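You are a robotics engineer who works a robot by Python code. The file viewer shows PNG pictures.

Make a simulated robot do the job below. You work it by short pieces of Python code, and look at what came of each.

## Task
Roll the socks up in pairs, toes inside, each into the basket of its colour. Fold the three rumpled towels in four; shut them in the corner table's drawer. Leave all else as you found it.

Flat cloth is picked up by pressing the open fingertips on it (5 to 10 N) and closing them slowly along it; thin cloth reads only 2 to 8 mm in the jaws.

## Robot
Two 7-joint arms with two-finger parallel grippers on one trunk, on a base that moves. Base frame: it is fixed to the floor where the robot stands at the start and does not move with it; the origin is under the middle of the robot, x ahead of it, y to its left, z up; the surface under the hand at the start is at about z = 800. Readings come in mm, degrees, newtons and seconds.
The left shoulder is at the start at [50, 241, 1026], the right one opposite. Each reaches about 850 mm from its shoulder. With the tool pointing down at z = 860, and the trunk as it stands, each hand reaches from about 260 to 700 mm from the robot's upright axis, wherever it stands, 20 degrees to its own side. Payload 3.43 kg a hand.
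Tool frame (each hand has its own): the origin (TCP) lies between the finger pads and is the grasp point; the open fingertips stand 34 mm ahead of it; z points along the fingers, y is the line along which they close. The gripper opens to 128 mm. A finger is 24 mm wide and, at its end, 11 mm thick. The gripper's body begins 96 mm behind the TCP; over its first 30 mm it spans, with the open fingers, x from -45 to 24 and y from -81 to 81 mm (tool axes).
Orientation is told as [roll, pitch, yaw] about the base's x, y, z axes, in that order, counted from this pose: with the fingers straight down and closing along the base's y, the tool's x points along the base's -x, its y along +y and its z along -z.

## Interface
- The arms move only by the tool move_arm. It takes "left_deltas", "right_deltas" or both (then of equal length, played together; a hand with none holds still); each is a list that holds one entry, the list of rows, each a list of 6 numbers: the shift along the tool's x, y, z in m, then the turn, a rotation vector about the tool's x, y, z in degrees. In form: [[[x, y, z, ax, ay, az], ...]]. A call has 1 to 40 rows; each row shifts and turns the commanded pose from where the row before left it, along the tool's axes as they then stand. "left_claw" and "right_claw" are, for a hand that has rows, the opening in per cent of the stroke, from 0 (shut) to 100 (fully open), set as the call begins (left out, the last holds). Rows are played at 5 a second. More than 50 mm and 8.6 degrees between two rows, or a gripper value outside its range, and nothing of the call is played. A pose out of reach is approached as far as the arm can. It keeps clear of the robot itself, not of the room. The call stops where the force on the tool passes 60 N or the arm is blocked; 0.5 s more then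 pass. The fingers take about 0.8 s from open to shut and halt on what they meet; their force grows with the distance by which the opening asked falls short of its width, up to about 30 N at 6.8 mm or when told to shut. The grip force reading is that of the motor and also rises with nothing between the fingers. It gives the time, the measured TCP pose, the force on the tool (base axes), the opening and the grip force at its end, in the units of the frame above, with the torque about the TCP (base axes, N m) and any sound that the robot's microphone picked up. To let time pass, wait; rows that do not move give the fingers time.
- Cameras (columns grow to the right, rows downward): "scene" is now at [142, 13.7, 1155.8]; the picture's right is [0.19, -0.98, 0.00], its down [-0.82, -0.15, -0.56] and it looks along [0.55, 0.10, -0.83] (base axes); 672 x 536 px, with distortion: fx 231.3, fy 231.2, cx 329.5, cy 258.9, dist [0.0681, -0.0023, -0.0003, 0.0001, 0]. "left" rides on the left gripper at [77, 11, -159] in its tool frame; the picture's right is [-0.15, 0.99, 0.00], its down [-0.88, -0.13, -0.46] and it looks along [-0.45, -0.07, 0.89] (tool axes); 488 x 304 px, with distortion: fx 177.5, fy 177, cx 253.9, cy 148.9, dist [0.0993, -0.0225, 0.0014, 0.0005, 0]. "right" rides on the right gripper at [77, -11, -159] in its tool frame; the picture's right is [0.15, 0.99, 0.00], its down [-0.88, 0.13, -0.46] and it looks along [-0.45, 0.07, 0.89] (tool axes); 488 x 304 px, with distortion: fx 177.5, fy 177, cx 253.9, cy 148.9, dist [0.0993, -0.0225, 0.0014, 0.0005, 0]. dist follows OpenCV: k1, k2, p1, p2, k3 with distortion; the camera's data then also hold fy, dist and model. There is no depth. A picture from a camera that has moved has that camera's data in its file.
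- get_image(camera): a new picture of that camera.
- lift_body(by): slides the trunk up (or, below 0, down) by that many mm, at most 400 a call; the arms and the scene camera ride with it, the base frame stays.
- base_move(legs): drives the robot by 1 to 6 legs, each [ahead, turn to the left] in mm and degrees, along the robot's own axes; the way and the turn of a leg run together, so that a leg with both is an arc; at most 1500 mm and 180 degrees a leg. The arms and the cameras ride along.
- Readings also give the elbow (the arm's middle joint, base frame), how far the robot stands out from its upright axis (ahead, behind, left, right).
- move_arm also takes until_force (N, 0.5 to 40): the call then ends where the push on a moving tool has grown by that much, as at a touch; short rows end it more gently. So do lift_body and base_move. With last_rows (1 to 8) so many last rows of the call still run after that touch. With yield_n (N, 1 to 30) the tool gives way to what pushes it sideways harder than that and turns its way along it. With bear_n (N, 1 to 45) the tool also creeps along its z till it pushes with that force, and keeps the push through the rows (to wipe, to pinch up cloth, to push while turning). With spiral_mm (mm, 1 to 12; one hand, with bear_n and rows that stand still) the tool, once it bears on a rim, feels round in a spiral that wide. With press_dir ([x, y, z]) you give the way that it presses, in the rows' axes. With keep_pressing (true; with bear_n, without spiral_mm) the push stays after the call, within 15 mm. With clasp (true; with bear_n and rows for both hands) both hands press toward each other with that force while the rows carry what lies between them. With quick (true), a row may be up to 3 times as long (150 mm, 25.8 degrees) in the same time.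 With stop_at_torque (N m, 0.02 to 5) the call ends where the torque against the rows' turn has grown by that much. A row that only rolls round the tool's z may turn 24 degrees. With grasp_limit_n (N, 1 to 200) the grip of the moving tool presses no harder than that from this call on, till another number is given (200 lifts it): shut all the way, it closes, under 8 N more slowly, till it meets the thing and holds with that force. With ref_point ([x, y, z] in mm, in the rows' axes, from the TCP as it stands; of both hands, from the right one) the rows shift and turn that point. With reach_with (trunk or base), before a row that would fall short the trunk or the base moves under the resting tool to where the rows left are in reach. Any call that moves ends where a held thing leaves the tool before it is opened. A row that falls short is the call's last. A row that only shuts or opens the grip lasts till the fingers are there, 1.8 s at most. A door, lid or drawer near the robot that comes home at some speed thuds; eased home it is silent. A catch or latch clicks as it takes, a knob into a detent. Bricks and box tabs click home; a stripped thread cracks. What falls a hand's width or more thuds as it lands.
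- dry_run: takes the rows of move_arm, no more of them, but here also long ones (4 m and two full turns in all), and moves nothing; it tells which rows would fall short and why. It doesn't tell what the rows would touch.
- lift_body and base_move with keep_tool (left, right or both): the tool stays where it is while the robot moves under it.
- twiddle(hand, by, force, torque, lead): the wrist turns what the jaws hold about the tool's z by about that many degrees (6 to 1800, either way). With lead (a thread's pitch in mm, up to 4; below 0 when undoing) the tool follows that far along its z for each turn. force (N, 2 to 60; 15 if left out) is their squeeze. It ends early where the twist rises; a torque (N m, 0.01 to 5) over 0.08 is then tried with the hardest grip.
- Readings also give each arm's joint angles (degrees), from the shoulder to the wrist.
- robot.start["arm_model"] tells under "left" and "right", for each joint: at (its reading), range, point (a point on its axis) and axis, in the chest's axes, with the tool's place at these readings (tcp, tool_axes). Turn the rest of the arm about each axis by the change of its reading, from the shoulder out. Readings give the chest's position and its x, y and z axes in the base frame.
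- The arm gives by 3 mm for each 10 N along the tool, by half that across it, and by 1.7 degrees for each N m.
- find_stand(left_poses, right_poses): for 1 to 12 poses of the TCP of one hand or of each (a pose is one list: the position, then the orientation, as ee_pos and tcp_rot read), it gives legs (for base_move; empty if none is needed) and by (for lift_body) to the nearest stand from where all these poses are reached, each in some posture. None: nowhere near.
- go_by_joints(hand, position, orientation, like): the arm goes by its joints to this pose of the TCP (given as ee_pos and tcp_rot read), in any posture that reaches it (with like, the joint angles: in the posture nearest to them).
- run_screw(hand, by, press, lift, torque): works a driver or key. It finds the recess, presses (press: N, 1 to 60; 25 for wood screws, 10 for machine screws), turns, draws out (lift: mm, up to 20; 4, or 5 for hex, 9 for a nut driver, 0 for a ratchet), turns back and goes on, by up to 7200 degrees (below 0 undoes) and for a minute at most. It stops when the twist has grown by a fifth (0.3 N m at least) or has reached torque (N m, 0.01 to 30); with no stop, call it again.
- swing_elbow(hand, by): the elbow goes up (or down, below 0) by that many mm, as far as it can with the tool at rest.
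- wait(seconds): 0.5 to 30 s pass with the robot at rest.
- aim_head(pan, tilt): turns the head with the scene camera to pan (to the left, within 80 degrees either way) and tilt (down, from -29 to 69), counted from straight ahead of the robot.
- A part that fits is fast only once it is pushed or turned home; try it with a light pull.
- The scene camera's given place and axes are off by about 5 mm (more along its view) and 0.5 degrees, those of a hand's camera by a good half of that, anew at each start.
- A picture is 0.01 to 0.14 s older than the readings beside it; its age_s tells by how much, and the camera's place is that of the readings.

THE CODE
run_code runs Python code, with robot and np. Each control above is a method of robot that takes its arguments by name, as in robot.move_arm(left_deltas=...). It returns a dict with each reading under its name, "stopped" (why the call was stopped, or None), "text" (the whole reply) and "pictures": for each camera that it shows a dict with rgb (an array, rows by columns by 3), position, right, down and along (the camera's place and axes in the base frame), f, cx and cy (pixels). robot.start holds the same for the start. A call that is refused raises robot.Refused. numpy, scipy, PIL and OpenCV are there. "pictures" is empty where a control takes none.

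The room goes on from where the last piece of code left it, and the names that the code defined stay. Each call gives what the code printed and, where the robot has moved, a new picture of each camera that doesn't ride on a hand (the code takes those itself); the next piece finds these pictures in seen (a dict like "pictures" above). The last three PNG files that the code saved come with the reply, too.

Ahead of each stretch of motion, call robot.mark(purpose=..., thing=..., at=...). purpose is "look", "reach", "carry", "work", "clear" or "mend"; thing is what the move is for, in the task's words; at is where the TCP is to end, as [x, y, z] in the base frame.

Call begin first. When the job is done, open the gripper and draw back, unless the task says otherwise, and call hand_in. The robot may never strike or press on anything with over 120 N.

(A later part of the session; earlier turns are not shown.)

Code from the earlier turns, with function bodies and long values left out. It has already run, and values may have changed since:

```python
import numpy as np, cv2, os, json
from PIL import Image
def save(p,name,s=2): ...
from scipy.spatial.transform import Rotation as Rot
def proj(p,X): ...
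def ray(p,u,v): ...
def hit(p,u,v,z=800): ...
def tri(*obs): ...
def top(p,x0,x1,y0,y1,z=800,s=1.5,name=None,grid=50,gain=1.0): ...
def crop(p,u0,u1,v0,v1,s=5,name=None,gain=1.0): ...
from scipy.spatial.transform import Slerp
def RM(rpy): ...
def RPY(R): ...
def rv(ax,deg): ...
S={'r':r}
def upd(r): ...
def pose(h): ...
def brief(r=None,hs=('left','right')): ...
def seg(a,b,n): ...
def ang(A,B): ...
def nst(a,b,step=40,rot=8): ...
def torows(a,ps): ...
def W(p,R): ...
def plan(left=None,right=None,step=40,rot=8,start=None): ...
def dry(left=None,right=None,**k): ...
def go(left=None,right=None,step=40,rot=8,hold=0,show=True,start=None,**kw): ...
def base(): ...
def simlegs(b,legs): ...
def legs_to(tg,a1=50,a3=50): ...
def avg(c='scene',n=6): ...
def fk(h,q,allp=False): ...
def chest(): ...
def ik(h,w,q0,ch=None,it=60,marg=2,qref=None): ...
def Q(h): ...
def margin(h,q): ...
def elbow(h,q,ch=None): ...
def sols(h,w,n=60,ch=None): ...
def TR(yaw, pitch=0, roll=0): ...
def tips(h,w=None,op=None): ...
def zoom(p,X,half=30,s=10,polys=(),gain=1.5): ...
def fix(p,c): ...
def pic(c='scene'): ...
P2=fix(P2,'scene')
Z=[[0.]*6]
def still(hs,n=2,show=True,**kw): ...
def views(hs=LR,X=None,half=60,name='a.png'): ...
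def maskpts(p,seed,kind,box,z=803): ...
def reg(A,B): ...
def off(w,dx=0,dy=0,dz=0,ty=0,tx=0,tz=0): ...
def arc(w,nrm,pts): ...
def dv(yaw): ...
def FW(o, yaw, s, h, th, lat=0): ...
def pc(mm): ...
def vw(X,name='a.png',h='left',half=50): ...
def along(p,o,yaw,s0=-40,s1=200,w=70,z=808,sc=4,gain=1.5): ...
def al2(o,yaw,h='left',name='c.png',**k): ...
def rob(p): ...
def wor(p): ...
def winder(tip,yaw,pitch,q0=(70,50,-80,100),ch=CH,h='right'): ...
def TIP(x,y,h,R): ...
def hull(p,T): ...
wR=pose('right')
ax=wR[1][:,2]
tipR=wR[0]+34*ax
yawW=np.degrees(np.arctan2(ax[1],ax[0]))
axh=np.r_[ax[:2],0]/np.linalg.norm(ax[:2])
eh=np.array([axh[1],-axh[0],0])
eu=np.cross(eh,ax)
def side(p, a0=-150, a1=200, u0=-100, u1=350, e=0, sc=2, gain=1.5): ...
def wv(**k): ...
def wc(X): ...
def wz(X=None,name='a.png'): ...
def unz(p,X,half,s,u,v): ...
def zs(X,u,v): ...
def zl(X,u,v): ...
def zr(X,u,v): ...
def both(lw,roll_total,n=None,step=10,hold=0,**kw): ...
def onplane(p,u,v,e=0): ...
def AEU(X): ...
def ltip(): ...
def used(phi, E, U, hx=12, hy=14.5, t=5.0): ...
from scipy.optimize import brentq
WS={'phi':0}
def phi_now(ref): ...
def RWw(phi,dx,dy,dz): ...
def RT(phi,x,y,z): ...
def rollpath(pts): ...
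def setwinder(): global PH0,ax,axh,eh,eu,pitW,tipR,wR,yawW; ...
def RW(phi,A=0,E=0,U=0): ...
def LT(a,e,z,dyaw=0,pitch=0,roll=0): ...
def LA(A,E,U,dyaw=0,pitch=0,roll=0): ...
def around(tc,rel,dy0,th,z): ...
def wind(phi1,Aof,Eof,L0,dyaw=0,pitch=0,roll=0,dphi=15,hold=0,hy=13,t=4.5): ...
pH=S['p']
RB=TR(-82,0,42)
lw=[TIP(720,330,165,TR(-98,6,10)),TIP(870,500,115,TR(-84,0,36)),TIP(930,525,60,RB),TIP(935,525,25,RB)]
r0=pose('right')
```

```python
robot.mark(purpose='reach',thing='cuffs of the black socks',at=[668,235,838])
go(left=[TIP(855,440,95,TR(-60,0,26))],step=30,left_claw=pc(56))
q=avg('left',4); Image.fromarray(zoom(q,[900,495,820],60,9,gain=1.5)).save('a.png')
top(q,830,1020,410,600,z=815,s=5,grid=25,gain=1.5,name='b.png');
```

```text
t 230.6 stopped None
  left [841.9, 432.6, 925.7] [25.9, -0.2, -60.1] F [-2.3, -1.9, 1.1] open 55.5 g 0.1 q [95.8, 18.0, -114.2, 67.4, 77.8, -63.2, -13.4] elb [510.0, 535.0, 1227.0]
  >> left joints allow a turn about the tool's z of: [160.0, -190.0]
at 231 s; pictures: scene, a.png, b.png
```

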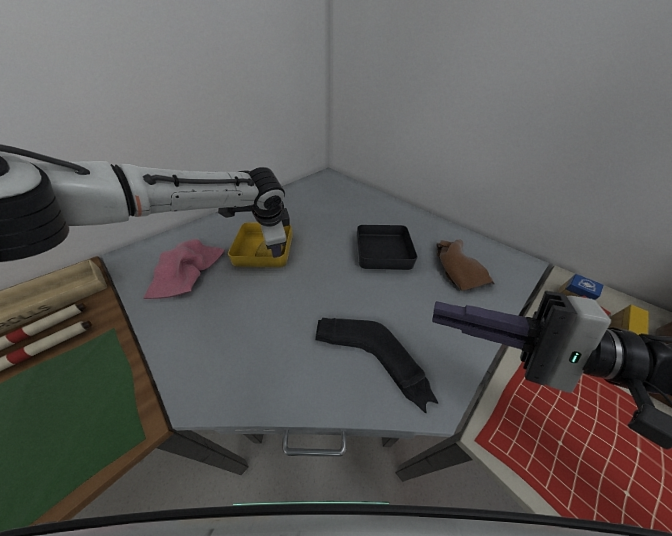

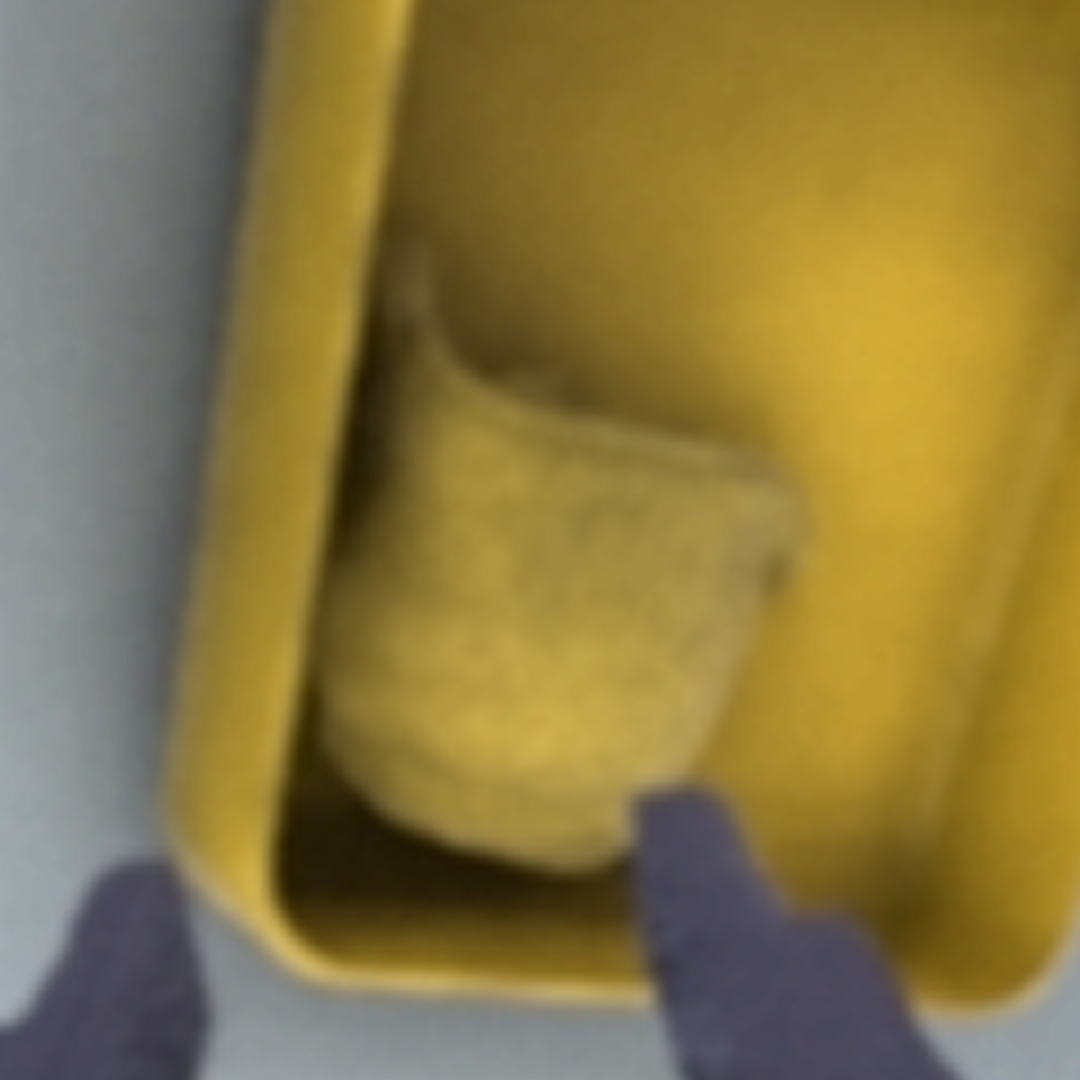

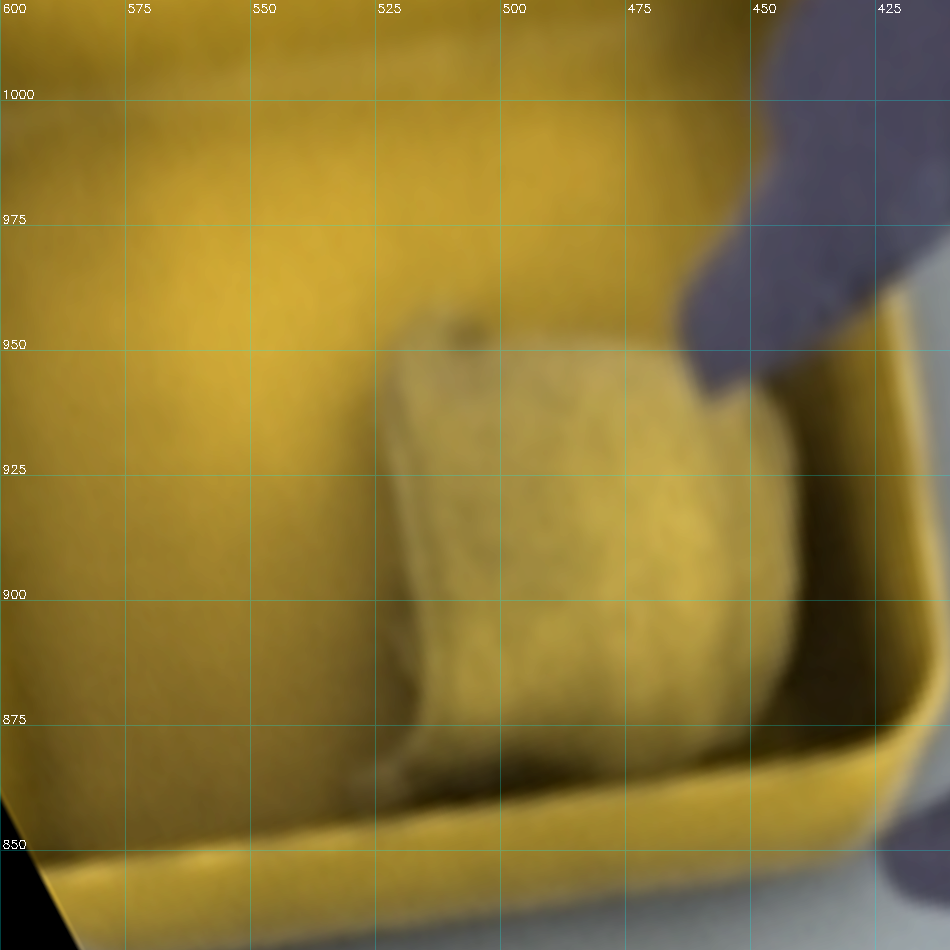

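```python
go(left=[TIP(760,320,75,TR(-25,0,10)),TIP(664,237,30,TR(3,0,-3))],step=40,rot=8.5,left_claw=pc(50))
S['left']=avg('left',4)
Image.fromarray(along(S['left'],(660,268),183,s0=-40,s1=120,w=60,z=805,sc=7,gain=3)).save('a.png')
```

```text
t 233.0 stopped None
  left [663.7, 238.3, 864.7] [-3.0, 0.1, 3.1] F [0.8, 0.4, -0.1] open 49.6 g 0.0 q [89.7, 10.9, -109.0, 85.5, 92.6, -68.2, 67.3] elb [524.1, 499.0, 1198.0]
  >> left joints allow a turn about the tool's z of: [240.0, -120.0]
at 233 s; pictures: scene, a.png
```

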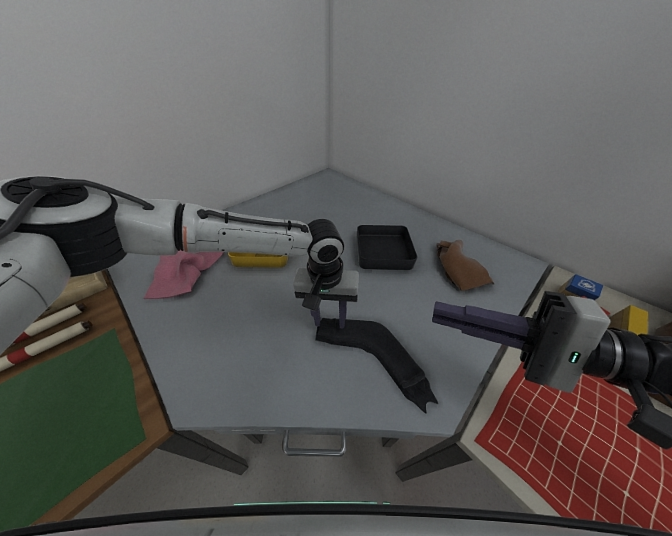

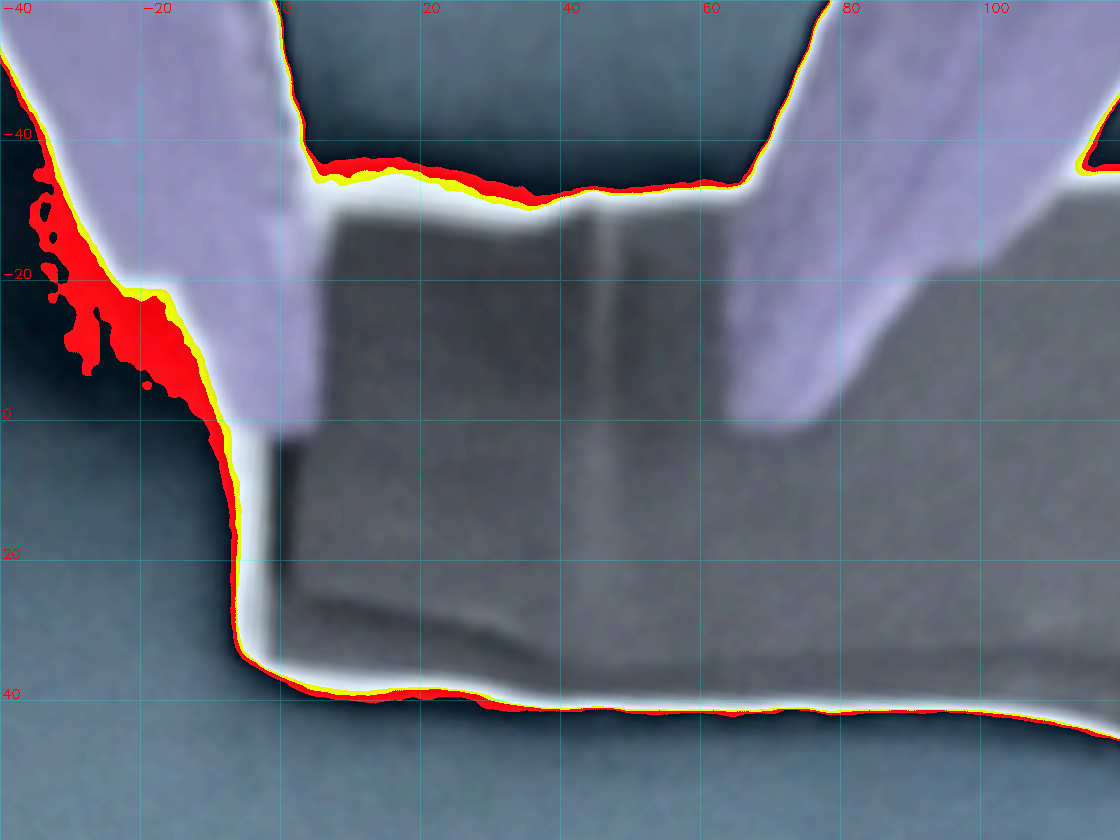

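```python
go(left=[TIP(659,247,6,TR(3,0,-4))],step=12,show=False)
still(['left'],5,bear_n=8,grasp_limit_n=20)
q=pic('left')
r=upd(robot.move_arm(left_deltas=[[[0,0,0,0,0,0]]*2+[[0,0,0,.6,0,0]]*4+Z],bear_n=8,left_claw=0)); brief(r,['left'])
q2=pic('left')
Image.fromarray(np.hstack([crop(x,194,314,80,160,7,gain=2.0) for x in(q,q2)])).save('a.png')
```

```text
t 235.2 stopped None
  left [659.7, 248.7, 836.6] [-3.8, 0.0, 3.0] F [-1.2, 0.6, 8.1] open 49.6 g 0.0 q [86.6, 12.7, -110.3, 85.8, 89.8, -65.3, 66.7] elb [521.0, 508.0, 1181.0]
  >> left joints allow a turn about the tool's z of: [230.0, -100.0]
t 239.0 stopped None
  left [659.8, 248.5, 837.2] [-6.5, -0.2, 2.8] F [-3.8, 0.4, 10.2] open 6.5 g 19.6 q [85.9, 14.7, -109.3, 86.9, 89.7, -63.5, 65.5] elb [517.0, 518.0, 1177.0]
  >> left joints allow a turn about the tool's z of: [230.0, -100.0]
at 239 s; pictures: scene, a.png
```

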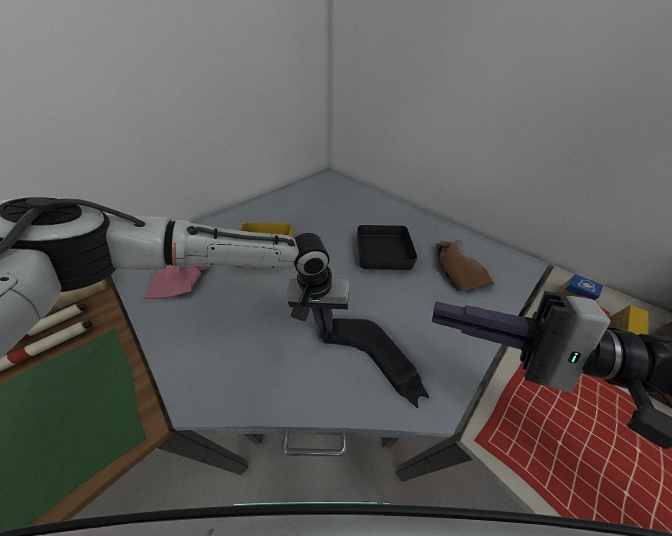

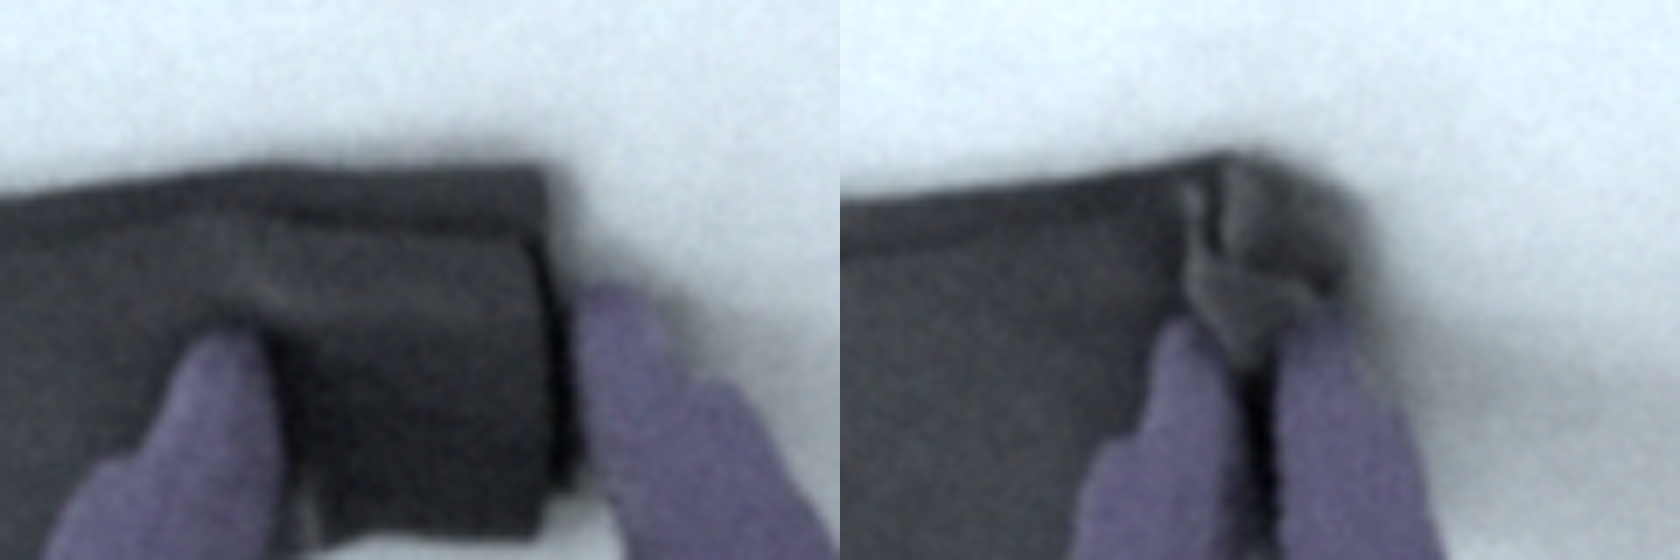

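```python
def LT(a,e,z,dyaw=0,pitch=0,roll=0):
    X=tipR+a*axh+e*eh+[0,0,z]; R=TR(yawW+dyaw,pitch,roll); return (X-34*R[:,2],R)
def LA(A,E,U,dyaw=0,pitch=0,roll=0):
    X=tipR+A*ax+E*eh+U*eu; R=TR(yawW+dyaw,pitch,roll); return (X-34*R[:,2],R)
lw=[TIP(658,255,60,TR(8,0,-3)),TIP(655,290,200,TR(30)),TIP(670,340,330,TR(58)),LT(120,-5,262,0)]
dry(left=lw)
robot.mark(purpose='carry',thing='black socks, toes to the right hand',at=lw[-1][0].round().tolist())
go(left=lw,step=[25,35,35,18],rot=7)
c,C=chest(); CH=(c,C)
zW=winder(np.array((445,-25,955)),67,10,ch=CH); qW=np.r_[zW,-152,0,-152]
a,b=fk('right',qW); wW=(c+C@a,C@b)
q0=Q('right')
print([ (lambda ab:(round(hull(c+C@ab[0],C@ab[1])[:,2].min()),(c+C@ab[0]).round().tolist()))(fk('right',q0+(qW-q0)*t)) for t in np.linspace(0,1,9)])
robot.mark(purpose='reach',thing='toes of the black socks',at=wW[0].round().tolist())
r=upd(robot.go_by_joints(hand='right',position=wW[0].tolist(),orientation=RPY(wW[1]).tolist(),like=qW.tolist())); brief()
setwinder()
X=tipR+55*axh+[0,0,20]
def wz(X=None,name='a.png',g=1.0):
    for cc in('scene','left','right'): S[cc]=avg(cc,3)
    S['p']=S['scene']; X=tipR+[0,0,30] if X is None else X
    im=np.hstack([zoom(S['p'],X+[0,0,30],70,7,gain=1.7),np.vstack([zoom(S['left'],X,49,5,gain=1.4),zoom(S['right'],X,49,5,gain=1.5)])])
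    Image.fromarray((255*(im/255.)**g).astype(np.uint8)).save(name)
wz(X,g=.65)
```

```text
every row is in reach
t 243.0 stopped None
  left [679.3, 342.4, 1249.4] [0.0, -0.1, 73.4] F [-0.9, -0.5, 0.3] open 5.9 g 18.4 q [125.7, 16.8, -95.4, 65.4, 119.6, -108.4, 115.6] elb [459.0, 518.0, 1381.0]
  >> left joints allow a turn about the tool's z of: [290.0, -60.0]
[(946, [608.0, 16.0, 1015.0]), (930, [602.0, 25.0, 971.0]), (906, [606.0, 31.0, 937.0]), (869, [620.0, 41.0, 915.0]), (861, [636.0, 60.0, 906.0]), (876, [650.0, 88.0, 909.0]), (877, [657.0, 123.0, 921.0]), (897, [654.0, 160.0, 941.0]), (897, [641.0, 195.0, 963.0])]
t 249.6 stopped None
  left [679.7, 342.6, 1249.0] [0.3, 0.0, 73.5] F [-1.4, -0.7, -0.2] open 5.9 g 18.8 q [126.5, 16.5, -96.9, 64.8, 120.8, -108.1, 115.0] elb [458.0, 516.0, 1383.0]
  right [640.6, 194.7, 963.4] [1.0, -77.9, 72.5] F [-2.1, 2.1, 2.9] open 7.4 g 0.1 q [45.7, 59.7, -79.8, 121.9, -165.1, -0.1, -138.6] elb [476.0, -301.0, 1087.0]
[650.02941219 226.57957158 956.27405434] 73.52271679044232 12.098129223183227 -0.21436954007459152
at 250 s; pictures: scene, a.png
```

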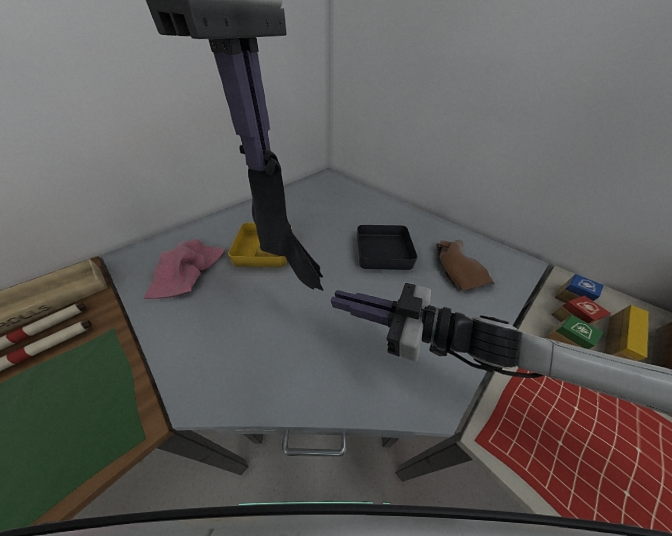

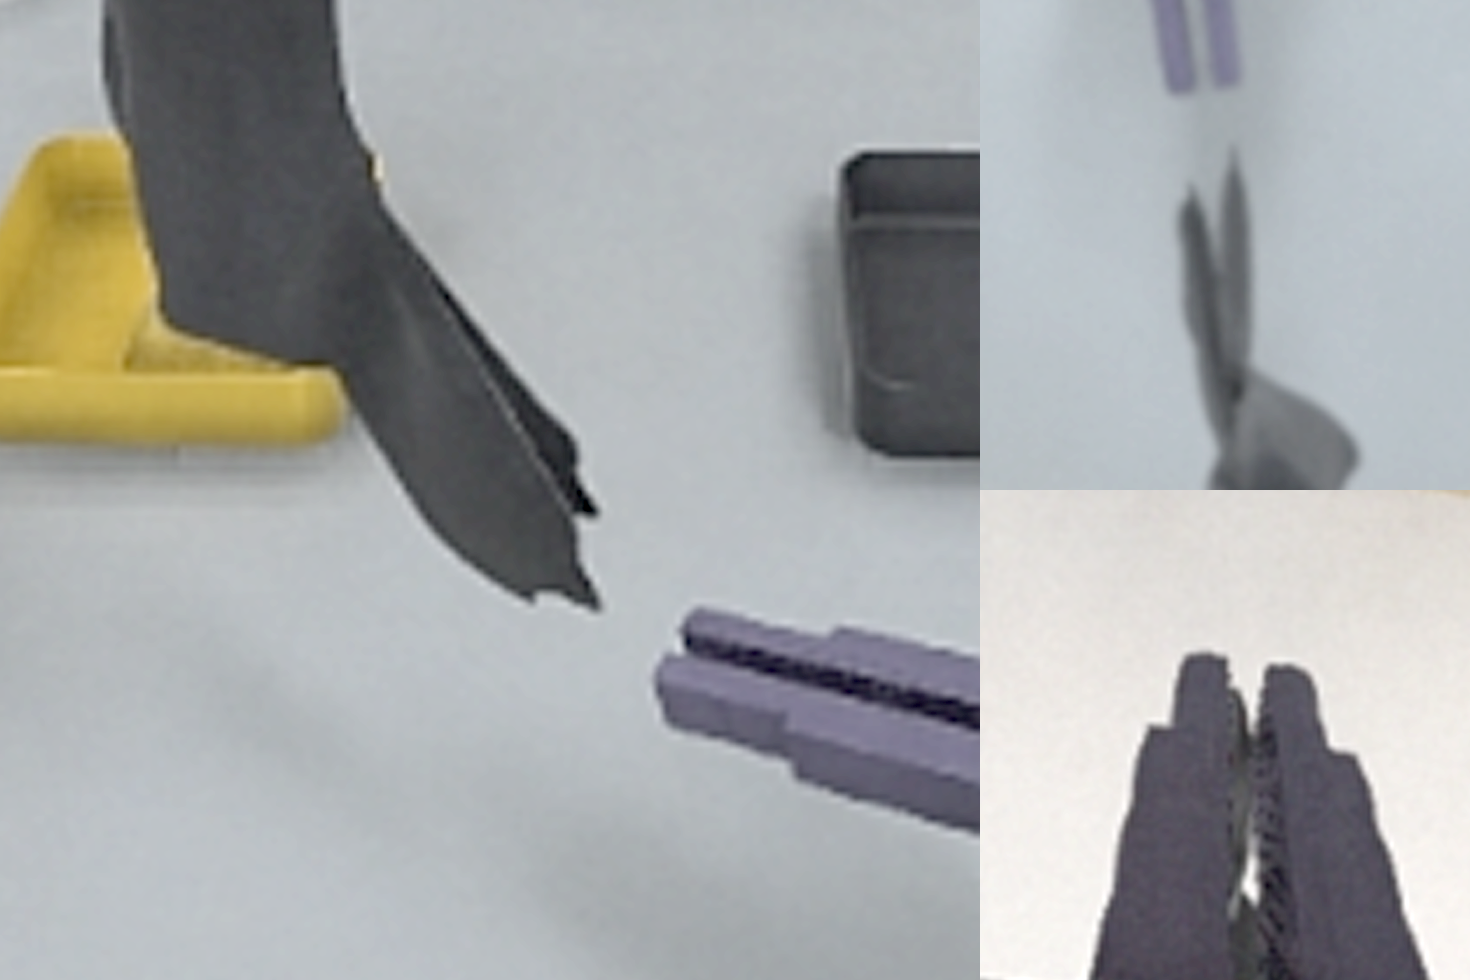

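```python
Y,e=tri(zs(X,600,610),zl(X,1232,147)); print('near inner spike',AEU(Y),e); e1=AEU(Y)[1]
Y2,e=tri(zs(X,598,515),zl(X,1192,186)); print('far inner spike',AEU(Y2),e)
for nm,uv in [('outer spike',(532,602)),('inner shoulder',(575,525)),('outer shoulder',(445,545)),('inner up',(490,385)),('outer up',(370,425))]: print(nm,AEU(onplane(*zs(X,*uv),e1+2)))
print('left tips',AEU(ltip()))
```

```text
near inner spike [13.7 -6.9 29.1] [0.8, 0.8]
far inner spike [20.4 11.1 48. ] [1.7, 1.7]
outer spike [38.5 -4.9 22.8]
inner shoulder [14.2 -4.9 61.3]
outer shoulder [64.3 -4.9 39.6]
inner up [ 28.   -4.9 108.7]
outer up [75.5 -4.9 84.6]
left tips [ 62.8  -4.6 278.1]
at 250 s; pictures: none, as the robot has not moved
```

```python
brief()
```

```text
t 249.6 stopped None
  left [679.7, 342.6, 1249.0] [0.3, 0.0, 73.5] F [-1.4, -0.7, -0.2] open 5.9 g 18.8 q [126.5, 16.5, -96.9, 64.8, 120.8, -108.1, 115.0] elb [458.0, 516.0, 1383.0]
  right [640.6, 194.7, 963.4] [1.0, -77.9, 72.5] F [-2.1, 2.1, 2.9] open 7.4 g 0.1 q [45.7, 59.7, -79.8, 121.9, -165.1, -0.1, -138.6] elb [476.0, -301.0, 1087.0]
at 250 s; pictures: none, as the robot has not moved
```

```python
def wind(phi1,Aof,Eof,L0,dyaw=0,pitch=0,roll=0,dphi=15,hold=0,hy=13,t=4.5):
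    phi0=WS['phi']; n=int(np.ceil(abs(phi1-phi0)/dphi)); a=pose('left'); ps=[]
    R1=TR(yawW+dyaw,pitch,roll); sl=Slerp([0,1],Rot.from_matrix([a[1],R1])); A0,E0,U0=AEU(ltip()); Ls=used(phi0,E0,U0,hy=hy,t=t)
    for i in range(1,n+1):
        f=i/n; ph=phi0+(phi1-phi0)*f; A=A0+(Aof-A0)*f; E=E0+(Eof-E0)*f; L=Ls+(L0-Ls)*min(1,2*f)
        U=brentq(lambda u:used(ph,E,u,hy=hy,t=t)-L,25,400); R=sl(f).as_matrix()
        ps.append((tipR+A*ax+E*eh+U*eu-34*R[:,2],R))
    r=upd(robot.move_arm(left_deltas=[torows(a,ps)],right_deltas=[[[0,0,0,0,0,(phi1-phi0)/n]]*n])); WS['phi']=phi1; brief(); print(AEU(ltip()))
wz(tipR+[0,0,30],'a.png',0.6)
save(S['scene'],'b.png',2)
print(AEU(ltip()),tipR,yawW,PH0)
```

```text
[ 62.8  -4.6 278.1] [650.02941219 226.57957158 956.27405434] 73.52271679044232 -0.21436954007459152
at 250 s; pictures: a.png, b.png
```

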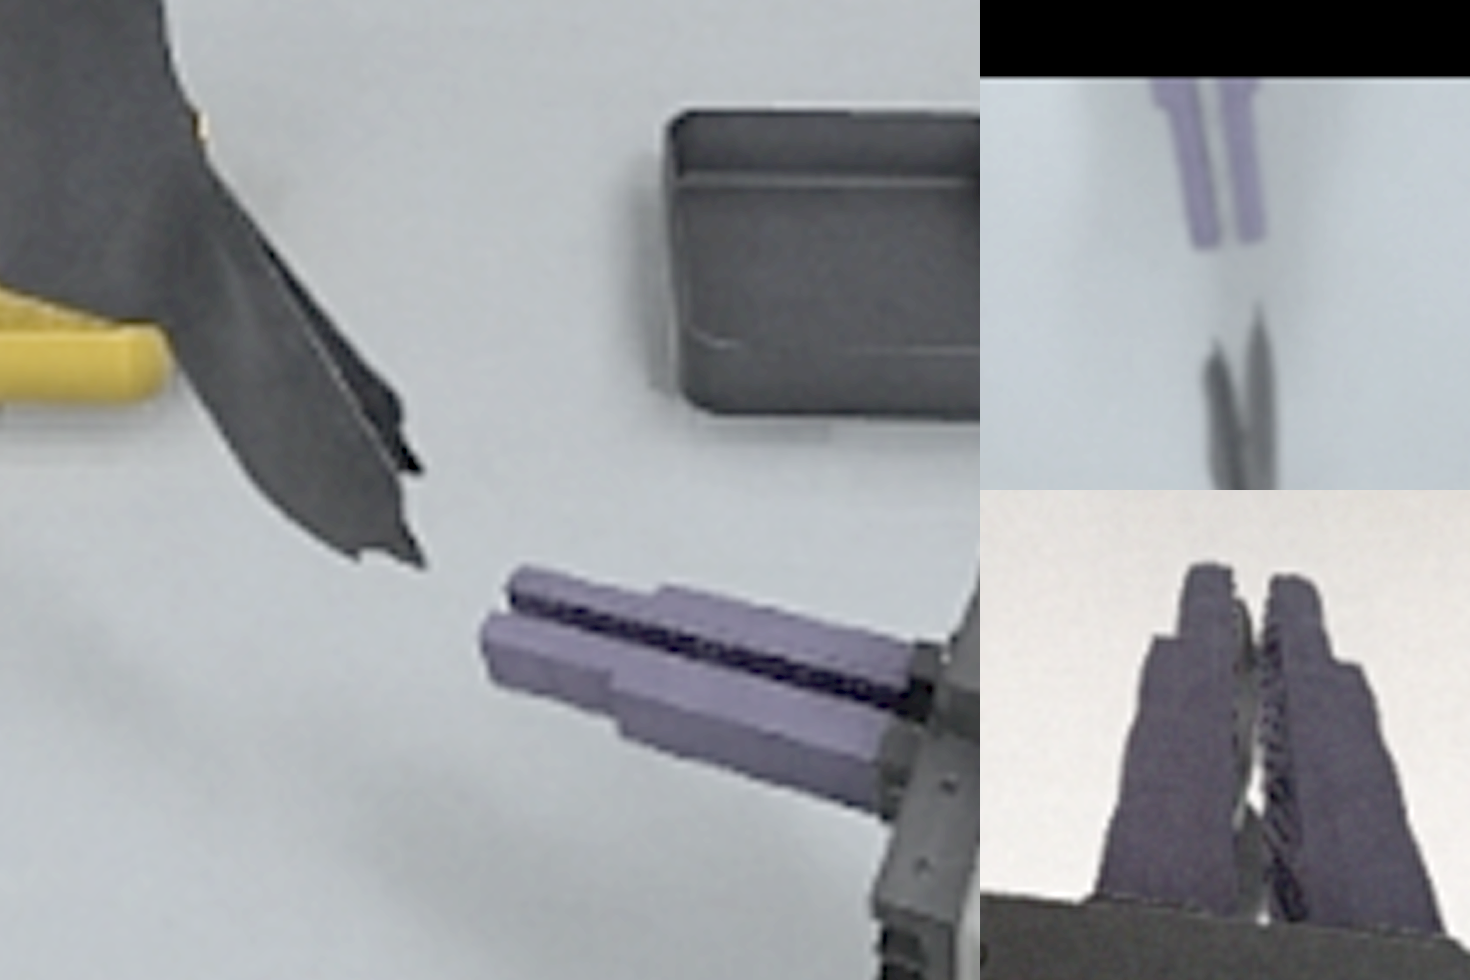

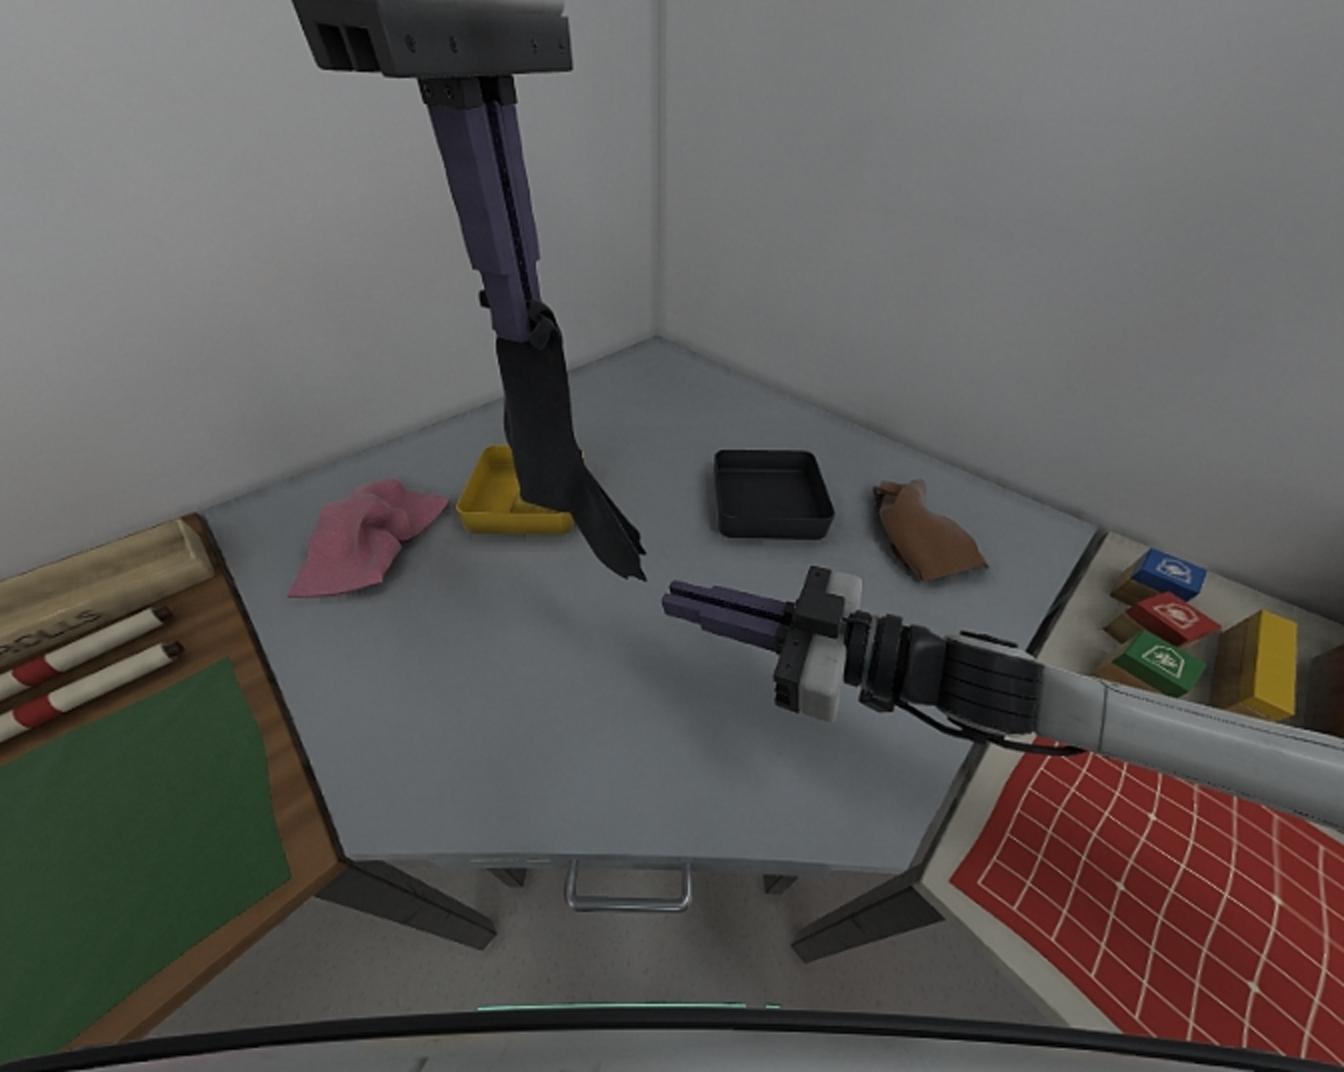

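```python
A0,E0,U0=AEU(ltip())
t1=LA(A0-42,E0-2,U0-54)
robot.mark(purpose='work',thing='black socks',at=t1[0].round().tolist())
go(left=[LA(A0-25,E0-1,U0-5),LA(A0-40,E0-2,U0-25),t1],right=[pose('right')]*3,step=9,hold=2,right_claw=pc(56))
wz(tipR+[0,0,10],'a.png',0.6)
```

```text
t 252.3 stopped None
  left [663.5, 292.6, 1204.3] [0.3, 0.0, 73.5] F [0.0, -0.3, 1.3] open 5.9 g 18.7 q [123.5, 14.9, -95.8, 74.6, 120.8, -101.5, 125.0] elb [469.0, 510.0, 1371.0]
  right [640.7, 194.7, 963.5] [0.8, -78.0, 72.7] F [-2.1, 2.1, 2.9] open 55.5 g 0.0 q [45.7, 59.7, -79.7, 121.9, -165.0, -0.1, -138.7] elb [476.0, -301.0, 1087.0]
  >> left joints allow a turn about the tool's z of: [300.0, -70.0] | right joints allow a turn about the tool's z of: [360.0, -30.0]
at 253 s; pictures: scene, a.png
```

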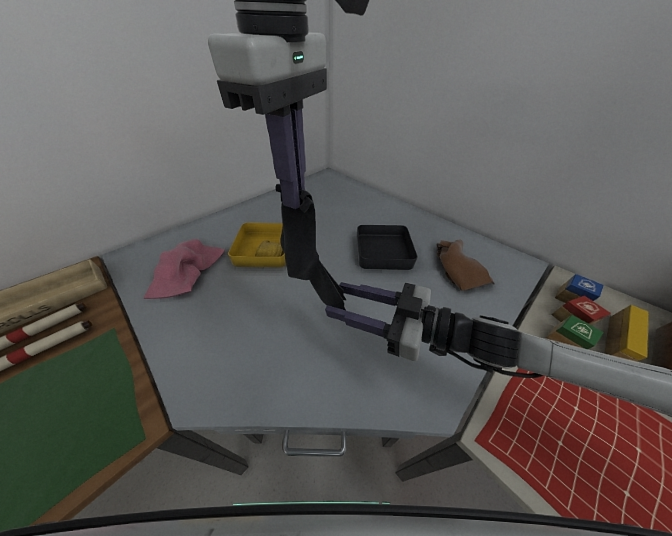

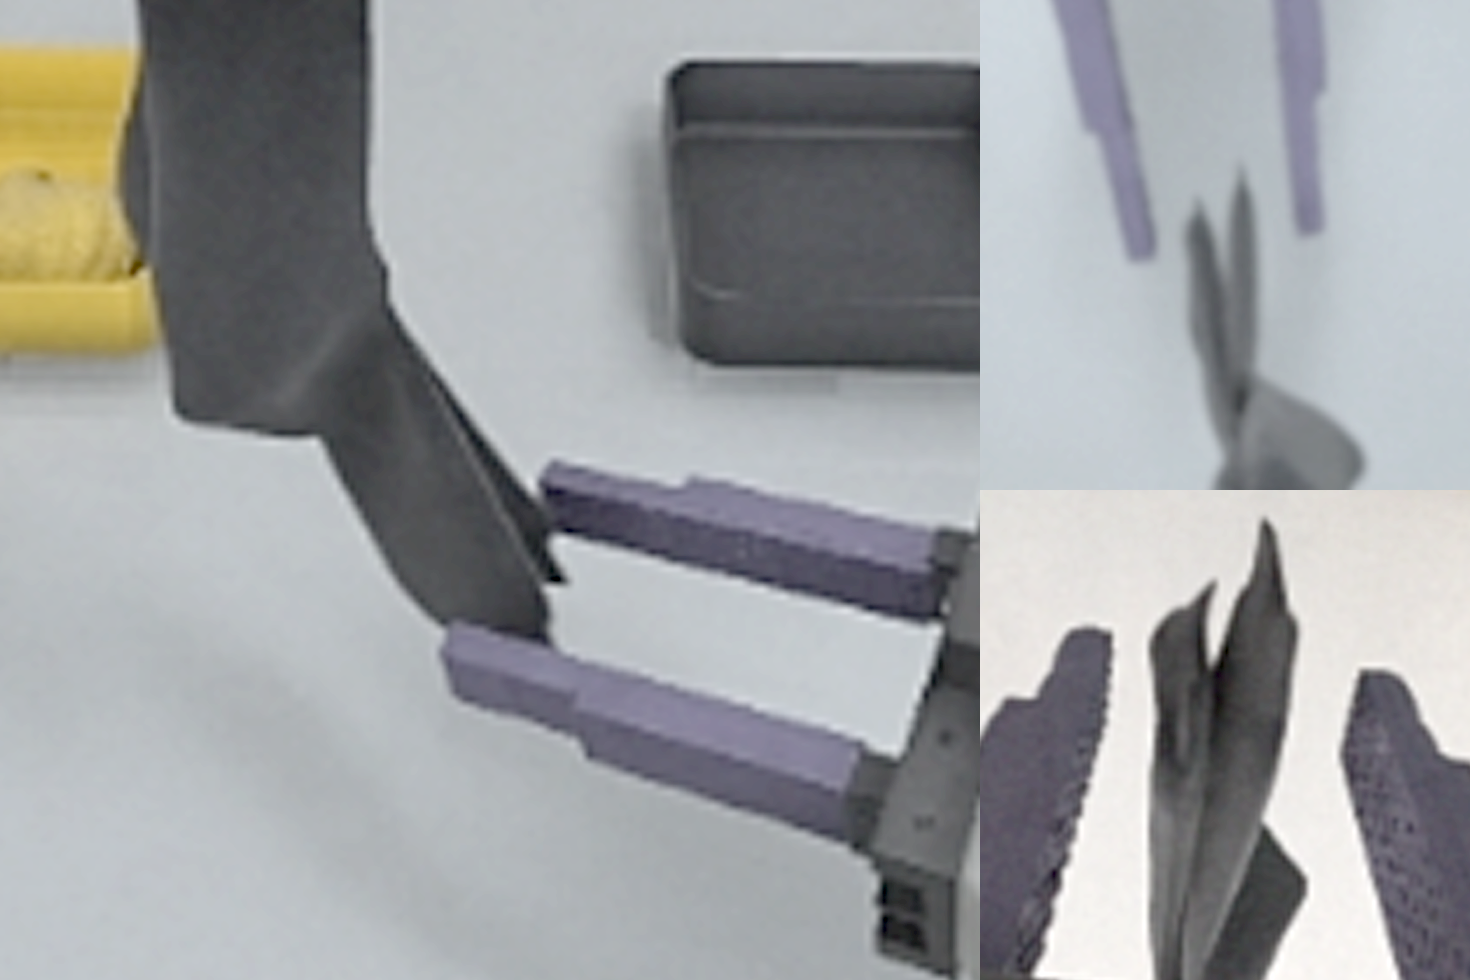

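```python
X=tipR+[0,0,10]
a,e=tri((S['left'],*zl(X,1241,160)),(S['right'],*zr(X,1266,518))); print('near',AEU(a),e)
a,e=tri((S['left'],*zl(X,1198,200)),(S['right'],*zr(X,1213,580)),(S['p'],*zs(X,566,581))); print('far',AEU(a),e)
a,e=tri((S['left'],*zl(X,1198,200)),(S['right'],*zr(X,1213,580))); print('far',AEU(a),e)
for uv in [(547,615),(450,620),(400,585),(320,435),(178,410),(385,300),(370,230),(370,50),(143,50)]: print(uv,AEU(onplane(S['p'],*zs(X,*uv),e=-6)))
print(AEU(ltip()))
```

```text
Traceback (most recent call last):
  File "code87", line 2, in <module>
    a,e=tri((S['left'],*zl(X,1241,160)),(S['right'],*zr(X,1266,518))); print('near',AEU(a),e)
        ~~~^^^^^^^^^^^^^^^^^^^^^^^^^^^^^^^^^^^^^^^^^^^^^^^^^^^^^^^^^^
  File "code2", line 19, in tri
    for p,u,v in obs:
        ^^^^^
ValueError: too many values to unpack (expected 3)
at 253 s; pictures: none, as the robot has not moved
```

```python
X=tipR+[0,0,10]
a,e=tri(zl(X,1241,160),zr(X,1266,518)); print('near',AEU(a),e)
a,e=tri(zl(X,1198,200),zr(X,1213,580),zs(X,566,581)); print('far',AEU(a),e)
a,e=tri(zl(X,1198,200),zr(X,1213,580)); print('far',AEU(a),e)
for uv in [(547,615),(450,620),(400,585),(320,435),(178,410),(385,300),(370,230),(370,50),(143,50)]: print(uv,AEU(onplane(*zs(X,*uv),e=-6)))
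print(AEU(ltip()))
```

```text
near [-21.4  -4.8 -44.8] [4.8, 4.8]
far [-12.1  12.6 -24.1] [3.0, 6.7, 8.8]
far [-12.9   9.3 -29.3] [1.2, 1.2]
(547, 615) [-19.8  -6.   -1.8]
(450, 620) [ 15.6  -6.  -17.5]
(400, 585) [30.6 -6.  -6.6]
(320, 435) [41.8 -6.  54.5]
(178, 410) [93.3 -6.  51.3]
(385, 300) [  5.5  -6.  112.1]
(370, 230) [  4.   -6.  134.7]
(370, 50) [ -9.8  -6.  186.6]
(143, 50) [ 55.2  -6.  180.1]
[ 20.8  -6.  223.3]
at 253 s; pictures: none, as the robot has not moved
```

```python
A0,E0,U0=AEU(ltip())
go(left=[LA(A0-9,E0,U0)],step=5,show=False)
still(['right'],2,right_claw=0,grasp_limit_n=200)
wz(tipR+[0,0,10],'a.png',0.6); print(AEU(ltip()))
```

```text
t 255.2 stopped None
  right [640.7, 194.8, 963.4] [0.8, -78.0, 72.7] F [-2.3, 2.2, 2.9] open 3.7 g 29.8 q [45.6, 59.6, -79.7, 121.7, -165.0, -0.2, -138.8] elb [476.0, -301.0, 1087.0]
  >> right joints allow a turn about the tool's z of: [360.0, -30.0]
[ 11.5  -5.6 223.7]
at 255 s; pictures: scene, a.png
```

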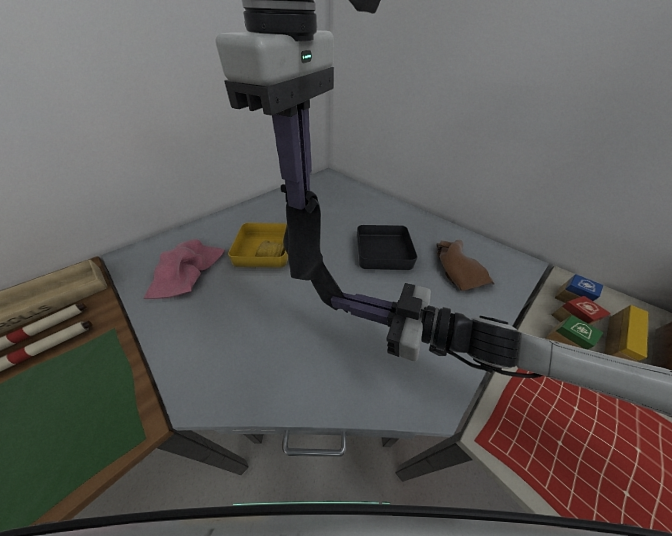

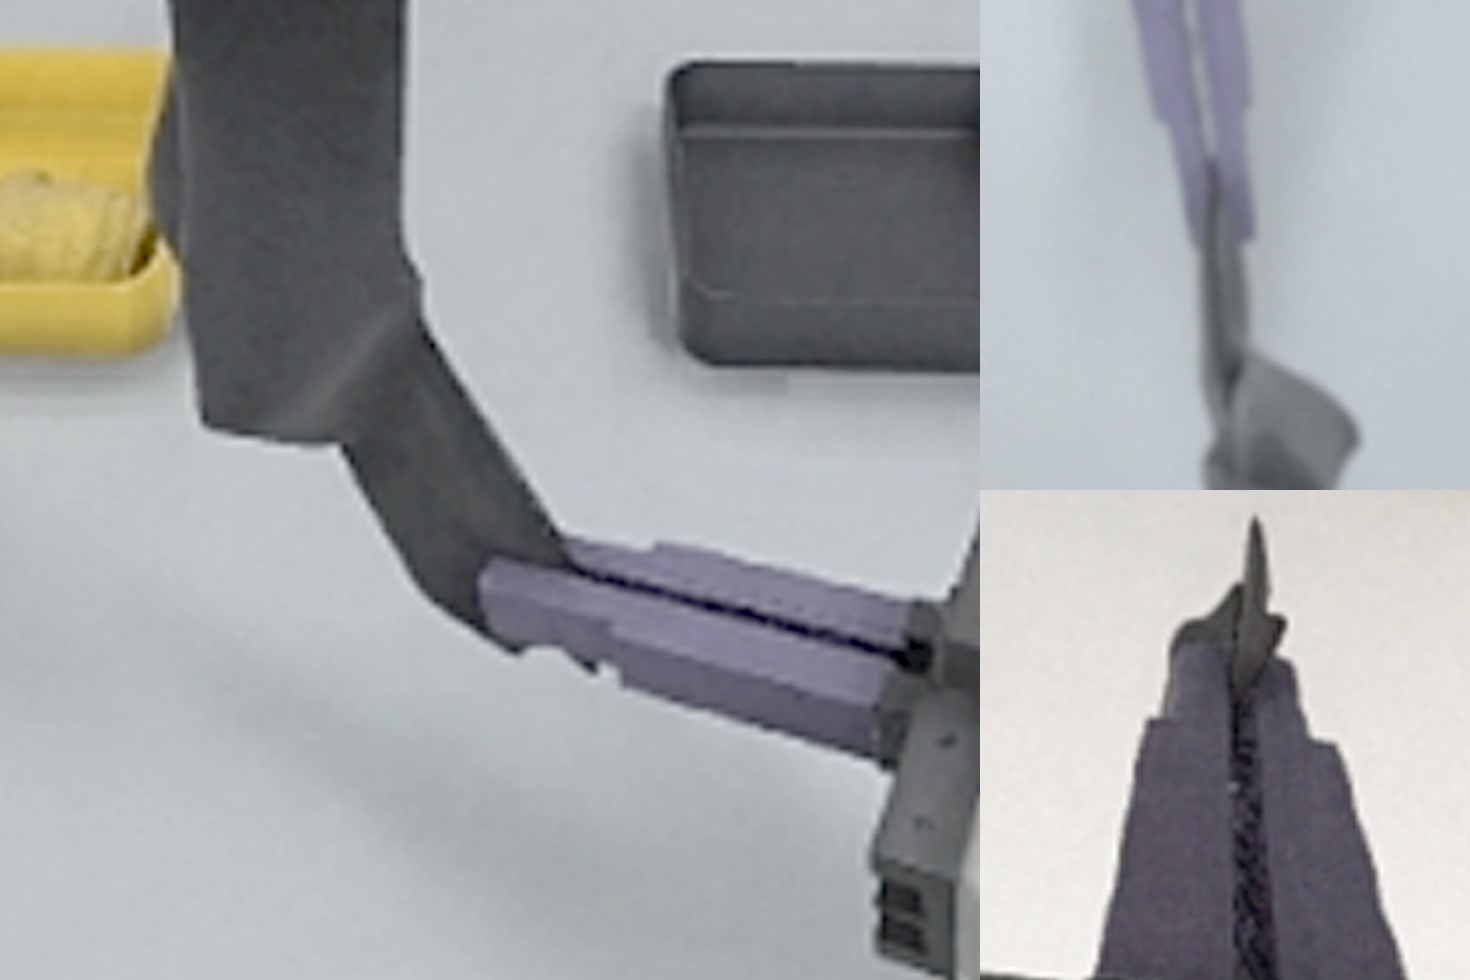

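```python
import linecache
robot.mark(purpose='work',thing='black socks: wind into a roll from the toes',at=wR[0].round().tolist())
go(left=[LA(-25,3,221),LA(-55,8,218)],step=12,show=False)
WS['phi']=0; L0=used(0,8,218)+13; print(L0)
wind(120,-62,12,L0)
X=tipR+[0,0,10]; wz(X,g=.6)
```

```text
219.15528128088303
t 259.1 stopped None
  left [656.5, 206.6, 1205.4] [0.0, 0.2, 73.7] F [-0.3, -0.3, -1.7] open 5.9 g 19.2 q [124.9, 2.3, -95.6, 67.4, 124.0, -99.5, 130.3] elb [481.0, 443.0, 1380.0]
  right [640.6, 195.2, 963.8] [76.1, 29.3, -23.4] F [-3.1, 2.7, 4.5] open 3.7 g 30.1 q [45.3, 59.7, -79.0, 122.0, -103.8, 0.5, -80.1] elb [476.0, -301.0, 1085.0]
  >> left joints allow a turn about the tool's z of: [300.0, -60.0] | right joints allow a turn about the tool's z of: [360.0, -150.0]
[-62.1  11.9 206.7]
at 260 s; pictures: scene, a.png
```

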